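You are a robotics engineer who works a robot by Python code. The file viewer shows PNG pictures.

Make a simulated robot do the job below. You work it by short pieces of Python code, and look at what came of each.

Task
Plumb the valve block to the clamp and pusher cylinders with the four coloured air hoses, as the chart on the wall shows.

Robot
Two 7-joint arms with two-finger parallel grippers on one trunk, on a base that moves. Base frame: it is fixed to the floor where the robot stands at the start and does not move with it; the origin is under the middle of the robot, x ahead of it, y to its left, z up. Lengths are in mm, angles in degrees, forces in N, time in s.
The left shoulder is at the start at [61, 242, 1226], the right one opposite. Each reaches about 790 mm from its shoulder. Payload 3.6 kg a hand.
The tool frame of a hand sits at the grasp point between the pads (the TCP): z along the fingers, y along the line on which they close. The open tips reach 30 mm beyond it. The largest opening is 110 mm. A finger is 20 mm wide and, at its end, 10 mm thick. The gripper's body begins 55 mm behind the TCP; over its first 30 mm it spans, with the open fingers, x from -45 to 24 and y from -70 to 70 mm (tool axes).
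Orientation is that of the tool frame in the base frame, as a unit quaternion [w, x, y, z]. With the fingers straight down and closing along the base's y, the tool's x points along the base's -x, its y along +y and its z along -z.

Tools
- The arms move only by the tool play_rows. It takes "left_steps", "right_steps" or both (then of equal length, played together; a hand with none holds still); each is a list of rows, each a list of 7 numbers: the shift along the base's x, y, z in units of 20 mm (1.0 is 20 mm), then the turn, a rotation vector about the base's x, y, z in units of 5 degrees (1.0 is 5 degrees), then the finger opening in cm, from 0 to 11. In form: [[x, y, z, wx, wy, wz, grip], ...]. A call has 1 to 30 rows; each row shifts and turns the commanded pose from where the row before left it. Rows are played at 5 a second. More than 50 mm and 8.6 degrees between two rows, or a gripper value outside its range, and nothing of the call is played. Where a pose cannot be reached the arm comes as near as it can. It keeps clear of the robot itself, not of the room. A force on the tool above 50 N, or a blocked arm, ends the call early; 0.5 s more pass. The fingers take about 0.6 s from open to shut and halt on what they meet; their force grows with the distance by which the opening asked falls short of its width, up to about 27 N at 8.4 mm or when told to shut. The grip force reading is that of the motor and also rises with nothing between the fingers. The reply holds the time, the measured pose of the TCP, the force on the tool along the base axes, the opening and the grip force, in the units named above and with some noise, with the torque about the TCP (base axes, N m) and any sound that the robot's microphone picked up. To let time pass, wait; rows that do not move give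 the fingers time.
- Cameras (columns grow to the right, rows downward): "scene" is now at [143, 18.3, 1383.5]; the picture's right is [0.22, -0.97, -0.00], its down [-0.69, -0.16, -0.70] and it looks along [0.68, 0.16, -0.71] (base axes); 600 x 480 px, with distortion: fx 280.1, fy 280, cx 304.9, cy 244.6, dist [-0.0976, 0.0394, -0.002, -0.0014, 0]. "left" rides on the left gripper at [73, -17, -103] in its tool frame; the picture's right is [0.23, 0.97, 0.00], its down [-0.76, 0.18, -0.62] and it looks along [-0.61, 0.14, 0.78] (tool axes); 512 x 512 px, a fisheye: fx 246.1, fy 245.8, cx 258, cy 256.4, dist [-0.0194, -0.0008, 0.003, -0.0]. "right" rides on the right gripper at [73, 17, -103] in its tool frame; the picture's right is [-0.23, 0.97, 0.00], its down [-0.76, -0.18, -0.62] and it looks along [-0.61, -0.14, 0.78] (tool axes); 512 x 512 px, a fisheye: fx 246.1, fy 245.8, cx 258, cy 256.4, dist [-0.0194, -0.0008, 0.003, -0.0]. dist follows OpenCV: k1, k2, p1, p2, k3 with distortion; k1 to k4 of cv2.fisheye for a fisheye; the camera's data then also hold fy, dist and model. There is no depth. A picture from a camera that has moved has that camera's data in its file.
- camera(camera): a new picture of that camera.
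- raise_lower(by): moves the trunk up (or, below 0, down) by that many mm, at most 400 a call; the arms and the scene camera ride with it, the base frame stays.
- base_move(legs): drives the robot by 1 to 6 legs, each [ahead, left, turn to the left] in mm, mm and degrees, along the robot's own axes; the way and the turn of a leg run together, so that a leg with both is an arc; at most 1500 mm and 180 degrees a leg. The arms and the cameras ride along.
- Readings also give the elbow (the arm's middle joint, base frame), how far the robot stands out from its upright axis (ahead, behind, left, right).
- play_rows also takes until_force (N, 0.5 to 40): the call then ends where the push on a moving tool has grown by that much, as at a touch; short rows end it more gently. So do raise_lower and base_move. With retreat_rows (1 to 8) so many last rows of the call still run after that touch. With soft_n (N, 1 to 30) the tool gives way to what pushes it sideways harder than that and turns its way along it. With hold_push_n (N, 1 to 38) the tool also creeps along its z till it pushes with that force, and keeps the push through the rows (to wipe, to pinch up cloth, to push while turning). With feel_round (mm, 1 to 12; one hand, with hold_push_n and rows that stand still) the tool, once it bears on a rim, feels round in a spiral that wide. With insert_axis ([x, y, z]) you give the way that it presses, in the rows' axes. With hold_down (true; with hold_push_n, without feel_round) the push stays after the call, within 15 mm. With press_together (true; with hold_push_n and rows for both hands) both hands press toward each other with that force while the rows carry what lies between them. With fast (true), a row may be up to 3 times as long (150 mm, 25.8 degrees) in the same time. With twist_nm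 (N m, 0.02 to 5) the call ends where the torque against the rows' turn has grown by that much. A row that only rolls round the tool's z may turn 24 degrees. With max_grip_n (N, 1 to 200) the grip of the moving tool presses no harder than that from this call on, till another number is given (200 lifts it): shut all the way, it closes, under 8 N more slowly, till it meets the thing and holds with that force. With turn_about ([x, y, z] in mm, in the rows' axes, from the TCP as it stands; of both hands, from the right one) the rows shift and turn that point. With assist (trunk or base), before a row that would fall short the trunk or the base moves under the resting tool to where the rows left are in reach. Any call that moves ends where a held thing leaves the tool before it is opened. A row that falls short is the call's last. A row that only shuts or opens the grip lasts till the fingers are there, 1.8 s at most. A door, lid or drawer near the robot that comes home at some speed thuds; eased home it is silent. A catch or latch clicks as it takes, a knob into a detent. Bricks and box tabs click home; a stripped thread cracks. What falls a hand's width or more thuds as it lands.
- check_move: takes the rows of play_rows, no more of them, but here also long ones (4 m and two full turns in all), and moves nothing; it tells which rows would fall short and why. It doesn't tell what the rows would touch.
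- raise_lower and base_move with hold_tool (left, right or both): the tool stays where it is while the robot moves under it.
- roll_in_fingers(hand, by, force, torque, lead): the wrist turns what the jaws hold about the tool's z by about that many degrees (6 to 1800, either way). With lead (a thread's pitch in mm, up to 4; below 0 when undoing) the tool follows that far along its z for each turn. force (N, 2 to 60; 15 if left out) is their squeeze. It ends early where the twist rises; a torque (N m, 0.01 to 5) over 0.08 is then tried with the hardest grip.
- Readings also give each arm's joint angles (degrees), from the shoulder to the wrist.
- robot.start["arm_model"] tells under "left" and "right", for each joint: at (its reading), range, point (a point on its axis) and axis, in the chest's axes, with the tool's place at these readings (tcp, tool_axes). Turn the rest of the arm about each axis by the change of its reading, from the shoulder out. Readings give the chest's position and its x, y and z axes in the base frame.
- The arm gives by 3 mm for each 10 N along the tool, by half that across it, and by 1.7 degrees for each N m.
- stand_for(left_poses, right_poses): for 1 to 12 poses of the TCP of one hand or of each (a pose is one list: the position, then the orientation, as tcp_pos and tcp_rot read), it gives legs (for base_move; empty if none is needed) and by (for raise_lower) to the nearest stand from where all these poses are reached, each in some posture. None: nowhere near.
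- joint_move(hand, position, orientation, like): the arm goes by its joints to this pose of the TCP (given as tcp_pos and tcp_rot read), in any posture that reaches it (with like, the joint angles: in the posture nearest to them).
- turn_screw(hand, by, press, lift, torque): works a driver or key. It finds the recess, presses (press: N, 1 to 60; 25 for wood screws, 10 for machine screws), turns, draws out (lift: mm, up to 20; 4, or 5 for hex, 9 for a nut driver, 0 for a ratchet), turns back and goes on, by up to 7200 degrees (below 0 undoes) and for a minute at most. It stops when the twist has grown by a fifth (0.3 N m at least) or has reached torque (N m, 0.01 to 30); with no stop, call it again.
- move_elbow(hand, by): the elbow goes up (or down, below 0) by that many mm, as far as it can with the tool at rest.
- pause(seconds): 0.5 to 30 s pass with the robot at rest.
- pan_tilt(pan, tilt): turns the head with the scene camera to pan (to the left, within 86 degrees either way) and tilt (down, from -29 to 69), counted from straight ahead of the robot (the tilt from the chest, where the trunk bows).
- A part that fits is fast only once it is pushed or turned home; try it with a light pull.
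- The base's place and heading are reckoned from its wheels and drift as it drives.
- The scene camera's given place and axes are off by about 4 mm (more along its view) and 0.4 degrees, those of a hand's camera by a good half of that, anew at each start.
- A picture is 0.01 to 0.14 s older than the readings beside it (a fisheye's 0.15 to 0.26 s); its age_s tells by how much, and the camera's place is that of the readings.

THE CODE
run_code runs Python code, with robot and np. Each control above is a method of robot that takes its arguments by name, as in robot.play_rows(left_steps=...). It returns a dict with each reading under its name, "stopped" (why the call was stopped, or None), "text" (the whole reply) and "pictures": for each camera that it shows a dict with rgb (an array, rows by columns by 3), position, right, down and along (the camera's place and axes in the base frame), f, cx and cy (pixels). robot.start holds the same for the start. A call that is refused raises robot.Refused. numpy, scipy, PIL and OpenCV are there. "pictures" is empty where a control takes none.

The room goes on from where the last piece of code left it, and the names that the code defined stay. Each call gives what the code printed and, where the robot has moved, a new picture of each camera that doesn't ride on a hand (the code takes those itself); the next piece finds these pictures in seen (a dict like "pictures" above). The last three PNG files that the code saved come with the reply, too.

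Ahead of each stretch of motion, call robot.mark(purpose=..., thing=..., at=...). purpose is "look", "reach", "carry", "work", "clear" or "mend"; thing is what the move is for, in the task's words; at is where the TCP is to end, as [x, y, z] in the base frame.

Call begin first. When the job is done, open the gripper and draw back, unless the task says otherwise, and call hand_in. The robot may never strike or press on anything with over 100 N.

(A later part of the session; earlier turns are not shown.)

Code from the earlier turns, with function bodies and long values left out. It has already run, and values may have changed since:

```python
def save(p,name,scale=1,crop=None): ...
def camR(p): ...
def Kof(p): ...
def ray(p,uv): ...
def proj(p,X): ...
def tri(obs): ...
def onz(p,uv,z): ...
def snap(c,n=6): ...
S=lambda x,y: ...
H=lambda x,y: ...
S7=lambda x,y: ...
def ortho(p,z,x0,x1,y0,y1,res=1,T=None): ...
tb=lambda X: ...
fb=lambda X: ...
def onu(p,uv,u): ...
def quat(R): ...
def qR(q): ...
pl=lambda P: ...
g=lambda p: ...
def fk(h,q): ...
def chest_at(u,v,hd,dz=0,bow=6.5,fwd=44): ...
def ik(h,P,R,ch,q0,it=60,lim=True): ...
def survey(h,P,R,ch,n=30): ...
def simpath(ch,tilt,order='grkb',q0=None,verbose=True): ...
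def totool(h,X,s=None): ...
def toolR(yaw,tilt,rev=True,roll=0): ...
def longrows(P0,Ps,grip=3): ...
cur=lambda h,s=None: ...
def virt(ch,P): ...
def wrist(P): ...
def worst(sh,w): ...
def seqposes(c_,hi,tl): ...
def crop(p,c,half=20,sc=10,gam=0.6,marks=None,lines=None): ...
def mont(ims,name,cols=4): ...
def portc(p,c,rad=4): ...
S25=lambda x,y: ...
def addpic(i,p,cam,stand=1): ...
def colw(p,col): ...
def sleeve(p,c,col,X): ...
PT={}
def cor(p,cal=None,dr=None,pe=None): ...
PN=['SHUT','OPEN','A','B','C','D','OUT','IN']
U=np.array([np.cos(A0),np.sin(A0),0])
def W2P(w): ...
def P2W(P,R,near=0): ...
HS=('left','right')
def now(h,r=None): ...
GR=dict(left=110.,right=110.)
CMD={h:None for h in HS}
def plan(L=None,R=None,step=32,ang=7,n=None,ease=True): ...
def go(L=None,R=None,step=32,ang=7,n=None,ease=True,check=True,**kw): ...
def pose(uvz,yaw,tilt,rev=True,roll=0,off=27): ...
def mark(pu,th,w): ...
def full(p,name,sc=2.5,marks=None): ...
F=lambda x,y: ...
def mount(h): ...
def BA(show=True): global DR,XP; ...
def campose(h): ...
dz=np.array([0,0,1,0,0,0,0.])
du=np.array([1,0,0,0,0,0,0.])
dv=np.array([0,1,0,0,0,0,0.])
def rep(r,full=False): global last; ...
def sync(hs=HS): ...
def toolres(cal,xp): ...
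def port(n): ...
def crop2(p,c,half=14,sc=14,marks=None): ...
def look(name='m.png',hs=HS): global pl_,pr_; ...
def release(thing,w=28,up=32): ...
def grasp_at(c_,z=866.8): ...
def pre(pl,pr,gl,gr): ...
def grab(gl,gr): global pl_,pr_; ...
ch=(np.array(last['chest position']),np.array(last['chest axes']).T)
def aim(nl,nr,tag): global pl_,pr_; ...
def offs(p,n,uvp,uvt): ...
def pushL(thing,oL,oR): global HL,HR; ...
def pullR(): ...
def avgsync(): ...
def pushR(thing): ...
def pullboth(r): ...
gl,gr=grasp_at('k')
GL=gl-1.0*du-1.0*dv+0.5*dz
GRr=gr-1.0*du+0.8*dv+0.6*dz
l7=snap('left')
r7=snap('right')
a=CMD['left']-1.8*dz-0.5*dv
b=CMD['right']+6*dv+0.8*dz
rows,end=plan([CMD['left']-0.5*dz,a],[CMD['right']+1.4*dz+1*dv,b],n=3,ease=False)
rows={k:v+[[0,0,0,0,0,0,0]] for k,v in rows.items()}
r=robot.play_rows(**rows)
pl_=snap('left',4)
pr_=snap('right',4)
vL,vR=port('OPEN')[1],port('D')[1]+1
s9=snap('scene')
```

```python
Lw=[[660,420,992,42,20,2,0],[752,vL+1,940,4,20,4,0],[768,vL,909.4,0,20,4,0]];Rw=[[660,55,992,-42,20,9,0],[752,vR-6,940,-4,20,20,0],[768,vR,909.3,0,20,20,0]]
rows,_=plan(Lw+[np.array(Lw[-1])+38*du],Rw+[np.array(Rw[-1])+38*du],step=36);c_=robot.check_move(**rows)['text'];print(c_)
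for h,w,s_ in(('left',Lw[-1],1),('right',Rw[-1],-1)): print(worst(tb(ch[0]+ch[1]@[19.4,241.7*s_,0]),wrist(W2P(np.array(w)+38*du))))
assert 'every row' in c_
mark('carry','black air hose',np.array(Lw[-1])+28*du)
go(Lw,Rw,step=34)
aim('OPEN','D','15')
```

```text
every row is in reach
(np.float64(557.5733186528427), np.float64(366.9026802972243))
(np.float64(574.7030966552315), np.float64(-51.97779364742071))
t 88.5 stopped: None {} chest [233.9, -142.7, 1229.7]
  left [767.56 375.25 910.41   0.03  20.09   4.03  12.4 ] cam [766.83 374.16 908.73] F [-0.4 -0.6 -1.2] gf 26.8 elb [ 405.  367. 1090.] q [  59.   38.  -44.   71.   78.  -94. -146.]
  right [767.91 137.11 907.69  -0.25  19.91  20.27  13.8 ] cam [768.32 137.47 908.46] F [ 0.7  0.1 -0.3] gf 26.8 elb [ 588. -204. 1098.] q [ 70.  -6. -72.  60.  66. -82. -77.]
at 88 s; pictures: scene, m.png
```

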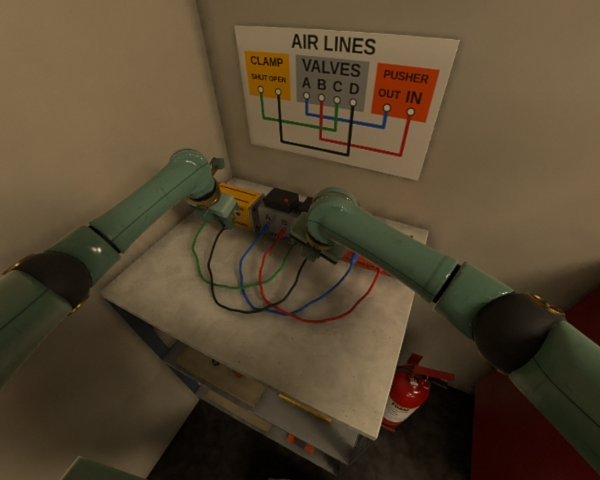

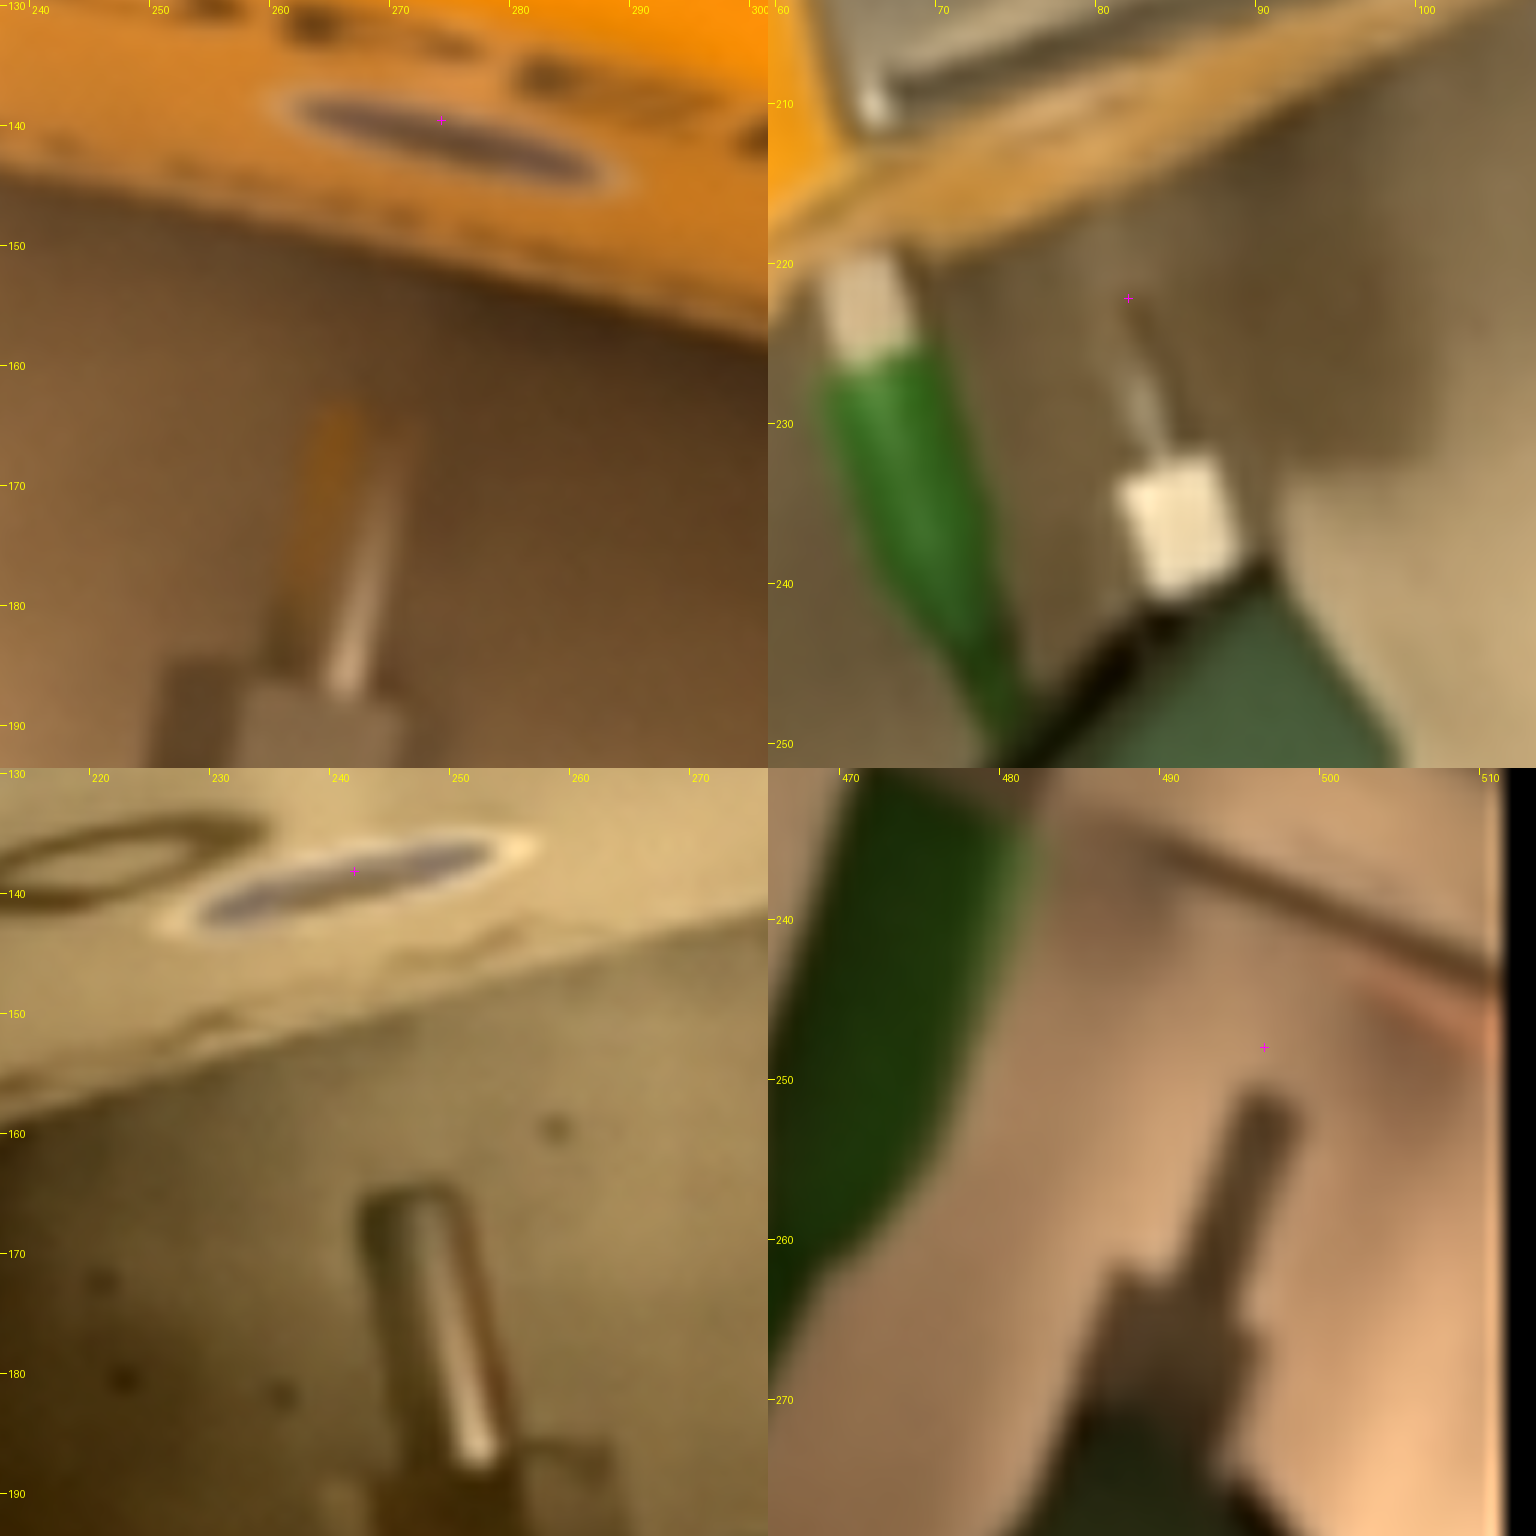

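```python
oL=offs(pl_,'OPEN',(274.7,141.4),(268.2,163.5));oR=offs(pr_,'D',(241.4,139.3),(246.6,164.2));print(oL,oR)
print(tb(tri([(cor(pl_),(268.2,163.5)),(cor(pr_),(81.2,222.8))])[0]),port('OPEN'),tb(tri([(cor(pl_),(497.2,250.9)),(cor(pr_),(246.6,164.2))])[0]),port('D'))
```

```text
[14.16 -0.76  0.04] [15.57 -0.26 -0.13]
[801.21 374.85 909.88] [816.71 374.5  909.12] [800.31 136.18 909.76] [816.41 135.5  909.21]
at 88 s; pictures: none, as the robot has not moved
```

```python
r=pushL('black air hose',oL,oR)
if 'snap' in str(r.get('heard')) and not r['stopped']:
    r=pushR('black air hose')
    if 'snap' in str(r.get('heard')):
        HR[0]-=0.7;pullboth(r)
look()
```

```text
t 91.9 stopped: None {'heard': 'snap'} chest [231.4, -141.3, 1229.5]
  left [796.34 375.3  910.64  -0.11  19.04   4.05  12.4 ] cam [796.48 374.68 909.4 ] F [-18.2  -2.1   0.9] gf 26.3 elb [ 440.  345. 1097.] q [  65.   32.  -44.   58.   76.  -93. -152.]
  right [781.86 136.49 907.95   0.04  20.21  20.39  13.8 ] cam [782.04 137.6  909.65] F [-0.2 -0.1  0.2] gf 26.7 elb [ 587. -195. 1105.] q [ 71.  -8. -72.  55.  66. -79. -81.]
t 92.7 stopped: None {} chest [235.1, -141.9, 1228.8]
  left [796.42 375.18 910.51   0.16  20.08   4.12  12.4 ] cam [795.37 374.47 910.75] F [-1.   1.7  1. ] gf 27.1 elb [ 434.  346. 1094.] q [  64.   33.  -44.   61.   76.  -92. -150.]
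  right [782.95 135.66 907.49  -0.13  19.94  20.25  13.8 ] cam [783.09 137.65 907.34] F [ 1.1  0.  -0.1] gf 27.2 elb [ 587. -195. 1105.] q [ 71.  -8. -72.  55.  66. -79. -81.]
t 94.8 stopped: None {'heard': 'snap'} chest [232.3, -141.0, 1230.0]
  left [795.73 373.88 910.9    0.25  20.69   3.94  12.4 ] cam [794.61 374.16 910.49] F [ 9.4  4.2 -3.4] gf 26.8 elb [ 431.  351. 1093.] q [  63.   33.  -44.   61.   76.  -91. -151.]
  right [798.93 135.78 908.39  -0.23  18.61  20.21  13.9 ] cam [798.15 137.46 908.02] F [-22.1  -7.5   1.3] gf 27.1 elb [ 587. -187. 1115.] q [ 73. -10. -70.  47.  68. -77. -88.]
t 95.7 stopped: None {} chest [234.9, -142.9, 1230.4]
  left [795.66 373.96 910.82   0.26  20.81   3.95  12.4 ] cam [794.59 374.84 909.37] F [7.3 2.8 1.8] gf 27.5 elb [ 428.  351. 1096.] q [  63.   34.  -44.   62.   76.  -91. -150.]
  right [798.2  135.4  909.07   0.07  20.32  20.39  13.8 ] cam [798.06 135.93 907.88] F [4.4 0.6 2.4] gf 26.7 elb [ 586. -192. 1111.] q [ 72.  -9. -71.  51.  66. -77. -85.]
at 96 s; pictures: scene, m.png
```

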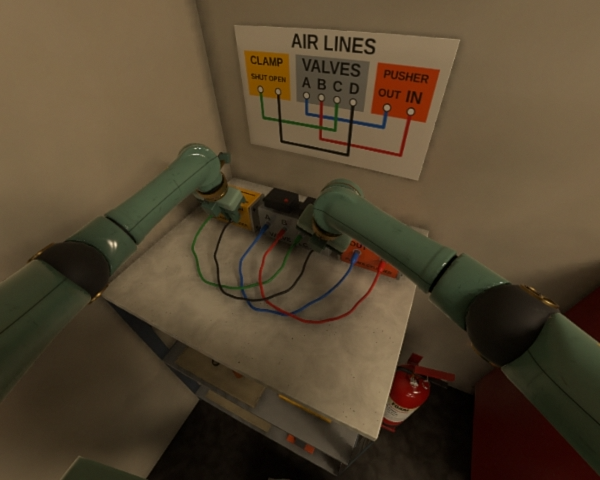

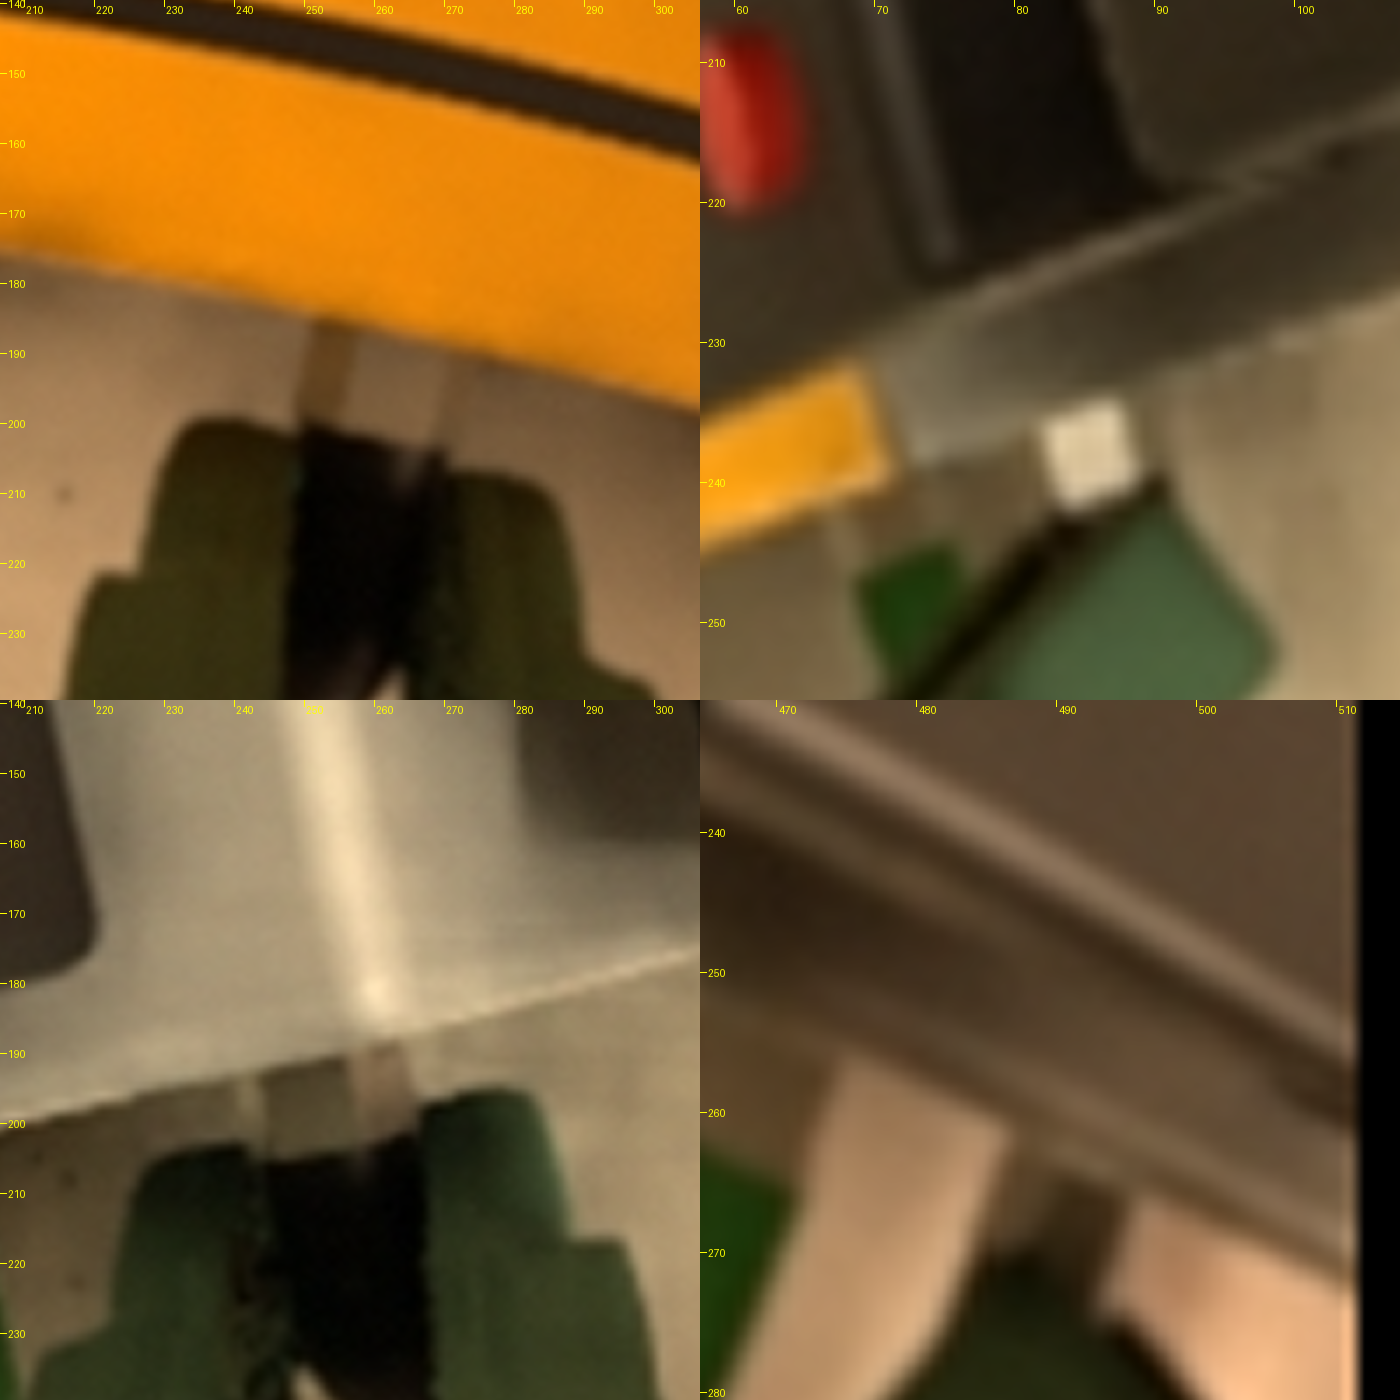

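```python
w=28.;GR.update(left=w,right=w)
L=CMD['left']+36*dz-10*du-2.5*dv;R_=CMD['right']+36*dz-10*du-13*dv;L[6]=R_[6]=w
Le=[670,390,1050,15,15,0,60];Re=[690,-110,1050,-15,15,0,60]
rows,end=plan([L,Le],[R_,Re],step=32);rows={k:[[0,0,0,0,0,0,w/10]]+v for k,v in rows.items()}
c_=robot.check_move(**rows)['text'];assert 'every row' in c_,c_
mark('clear','black air hose',Le)
r=robot.play_rows(**rows);CMD.update(end);rep(r)
sf=snap('scene',8);lf=snap('left');rf=snap('right');addpic('lf',lf,'left');addpic('rf',rf,'right')
crop(sf,(305,185),160,4.5).save('s.png');full(lf,'l.png',marks=[]);full(rf,'r.png',marks=[])
```

```text
t 100.4 stopped: None {} chest [233.3, -142.9, 1229.6]
  left [ 668.07  391.05 1051.93   14.94   15.06    0.09   58.5 ] cam [ 668.98  389.9  1051.14] F [-0.6 -0.6  0. ] gf 0.1 elb [ 349.  431. 1162.] q [  69.   57.  -45.   95.  111. -123. -107.]
  right [ 690.98 -110.94 1047.32  -14.67   14.98    0.14   60.6 ] cam [ 690.04 -110.65 1048.19] F [-0.3 -0.5  0.2] gf 0.1 elb [ 634. -383. 1220.] q [  94.   28.  -81.  112.  122. -129.  -26.]
at 100 s; pictures: scene, s.png, l.png, r.png
```

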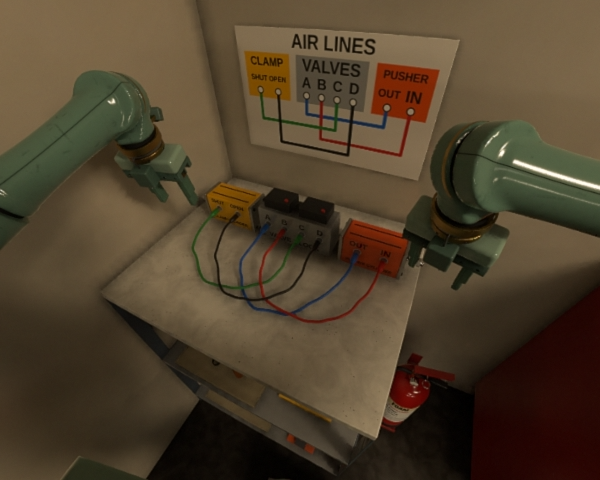

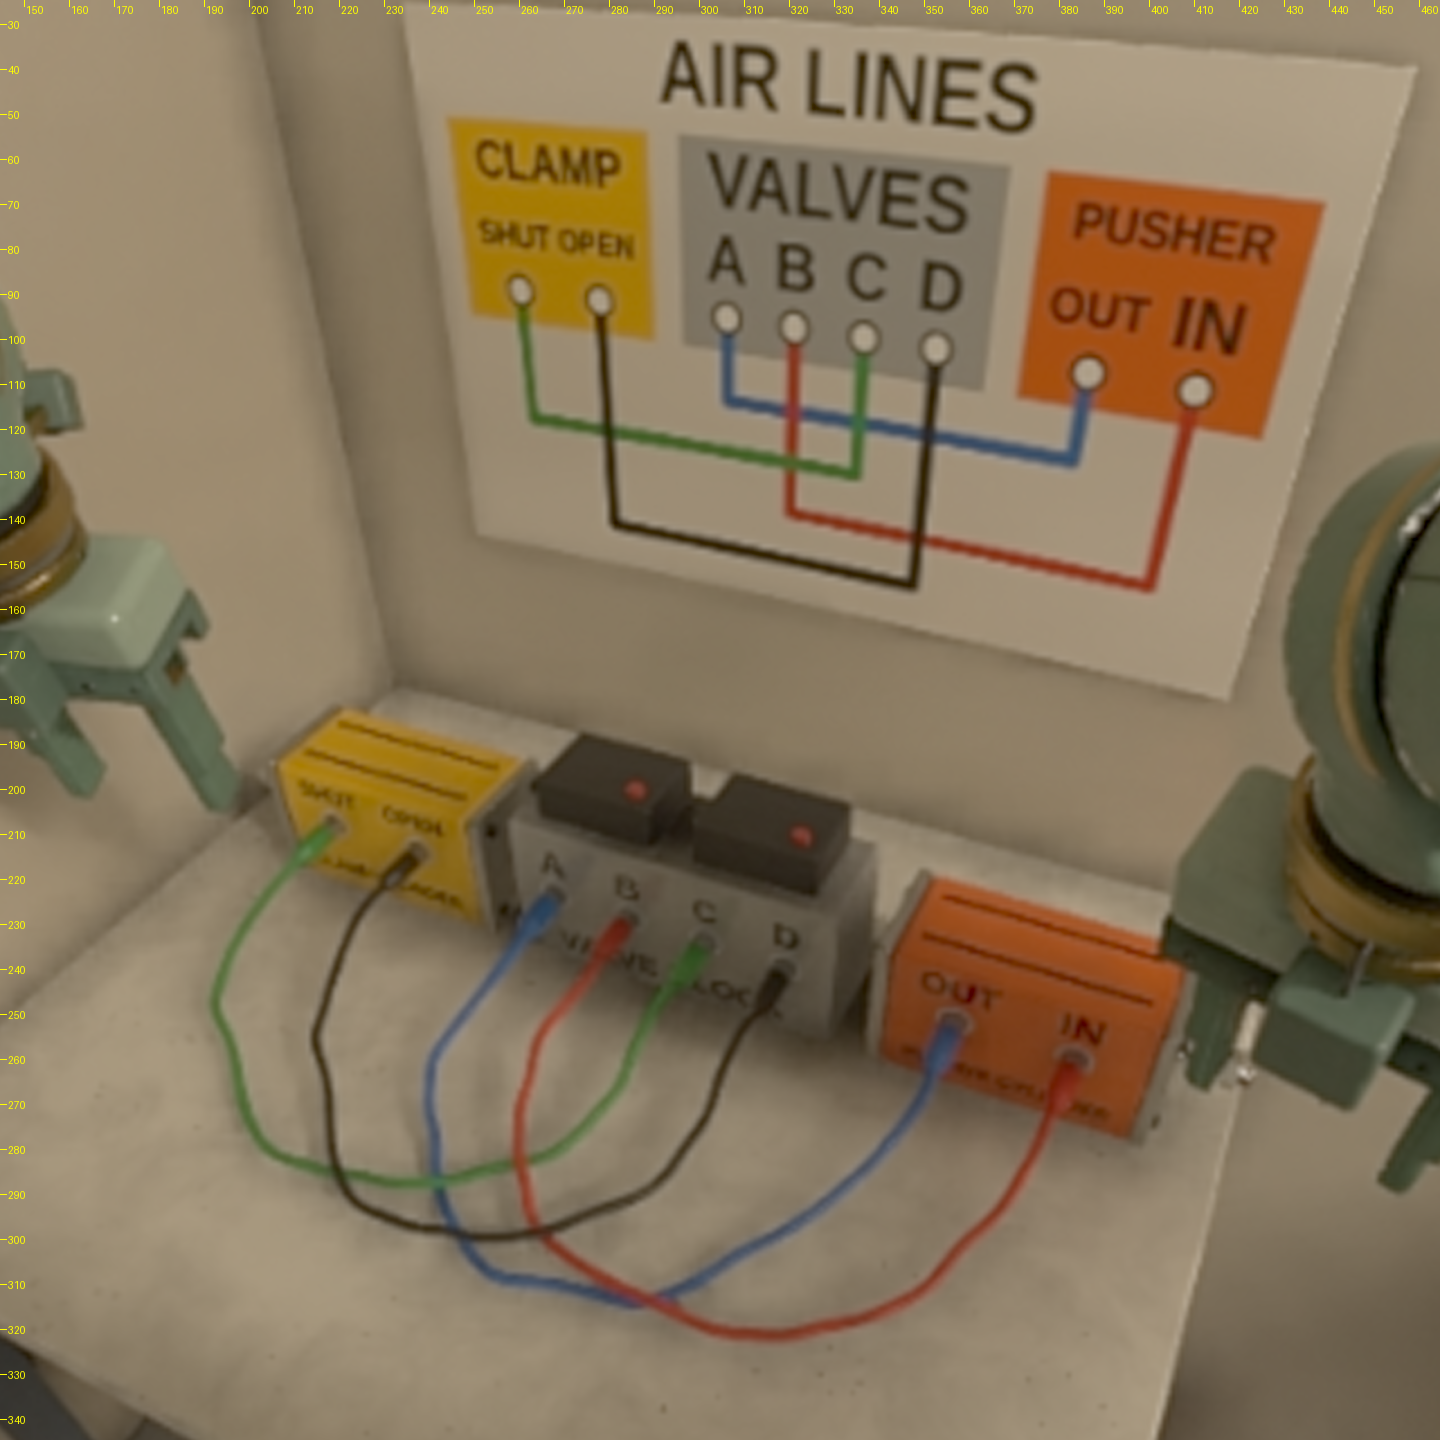

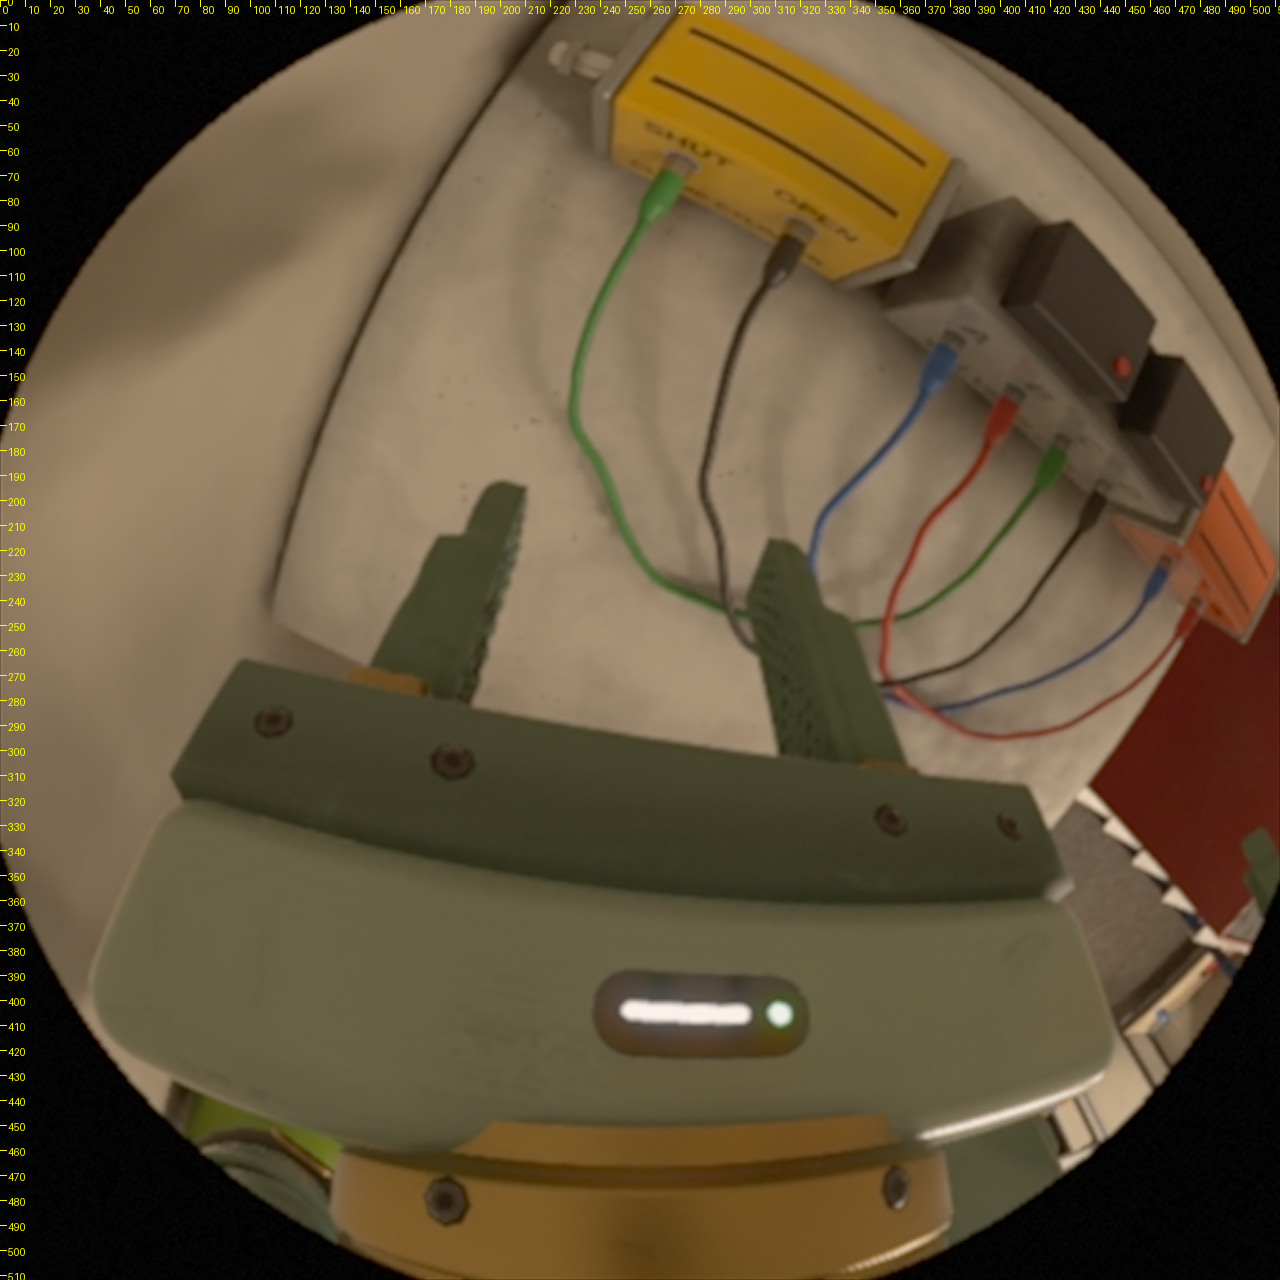

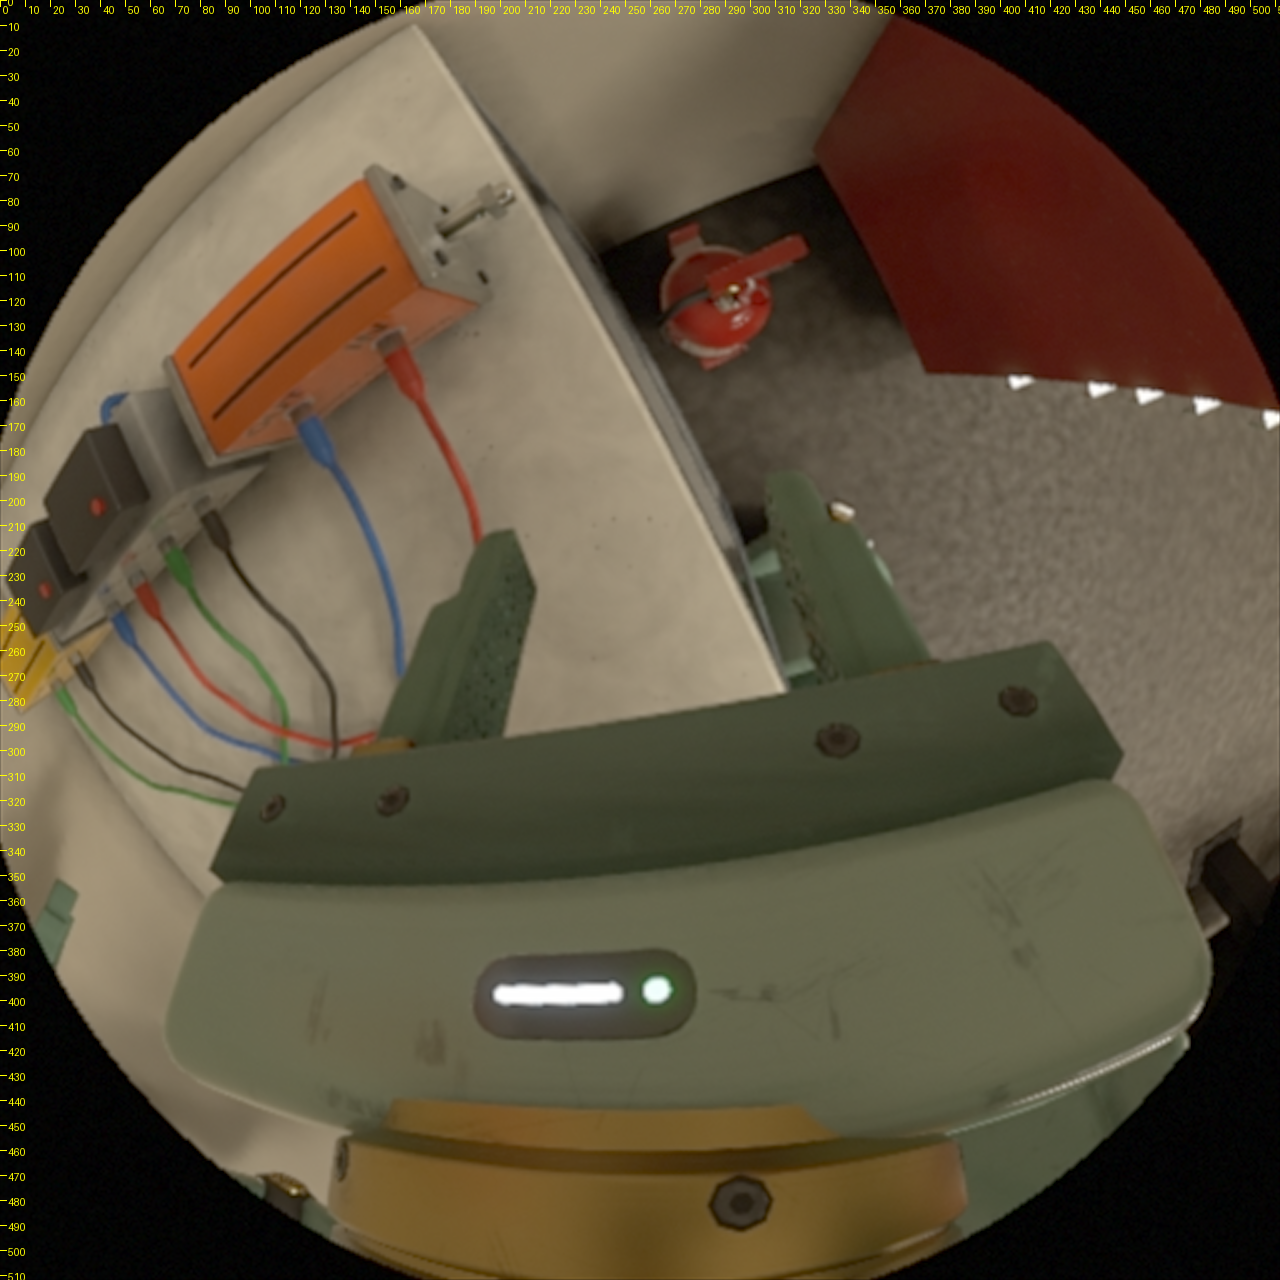

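```python
ims=[]
for n,p in zip(PN,[lf]*4+[rf]*4):
    ims.append(crop2(p,proj(cor(p),PT[n]-12*U),18,11,[proj(cor(p),PT[n]-k*U) for k in (0,9,29)]))
mont(ims,'m.png',4)
```

```text
at 100 s; pictures: m.png
```

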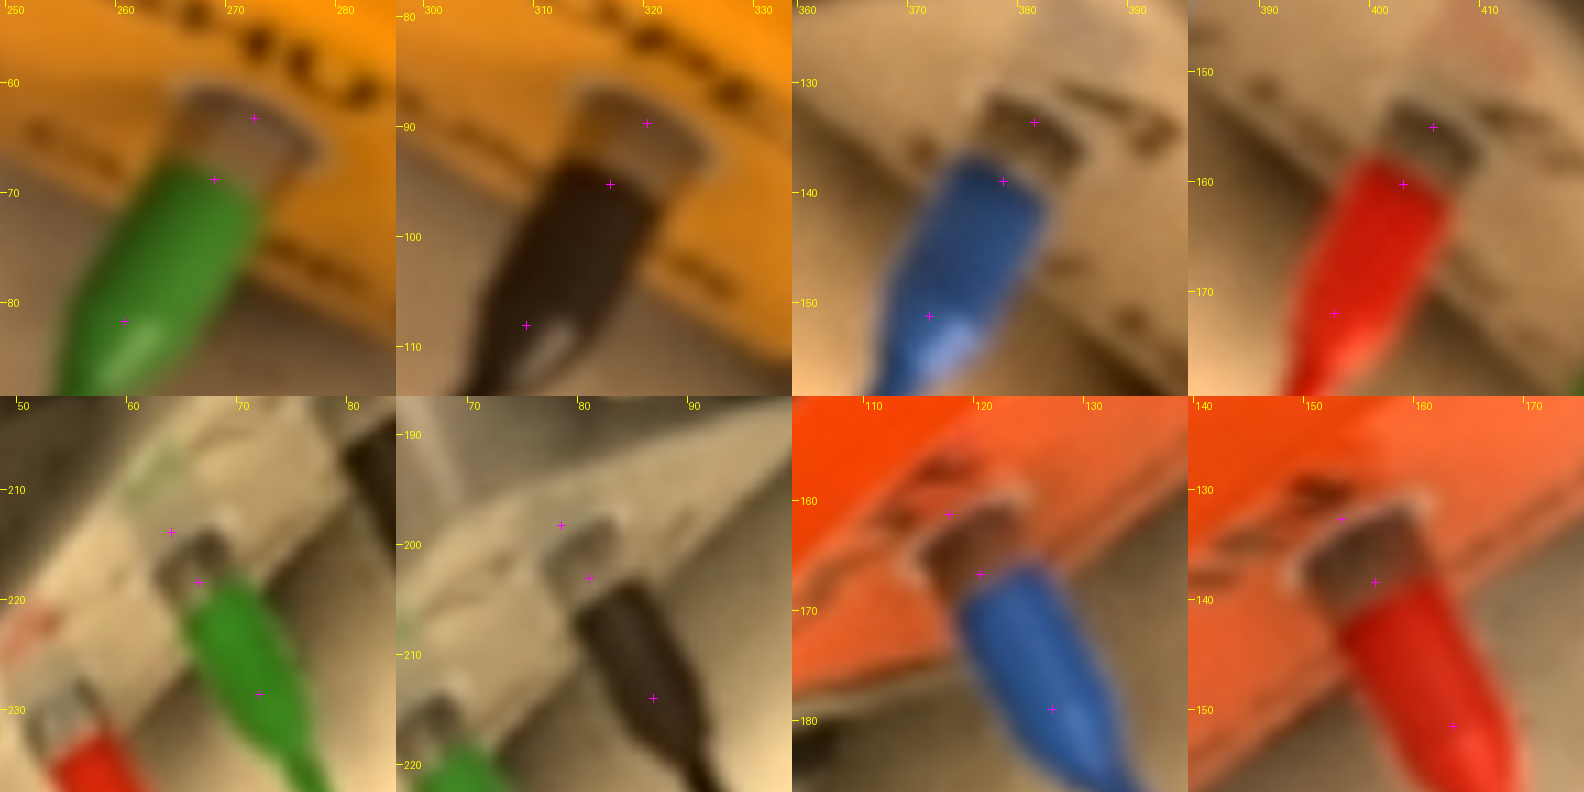

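Request:
hand_in()

```text
Handed in.
```

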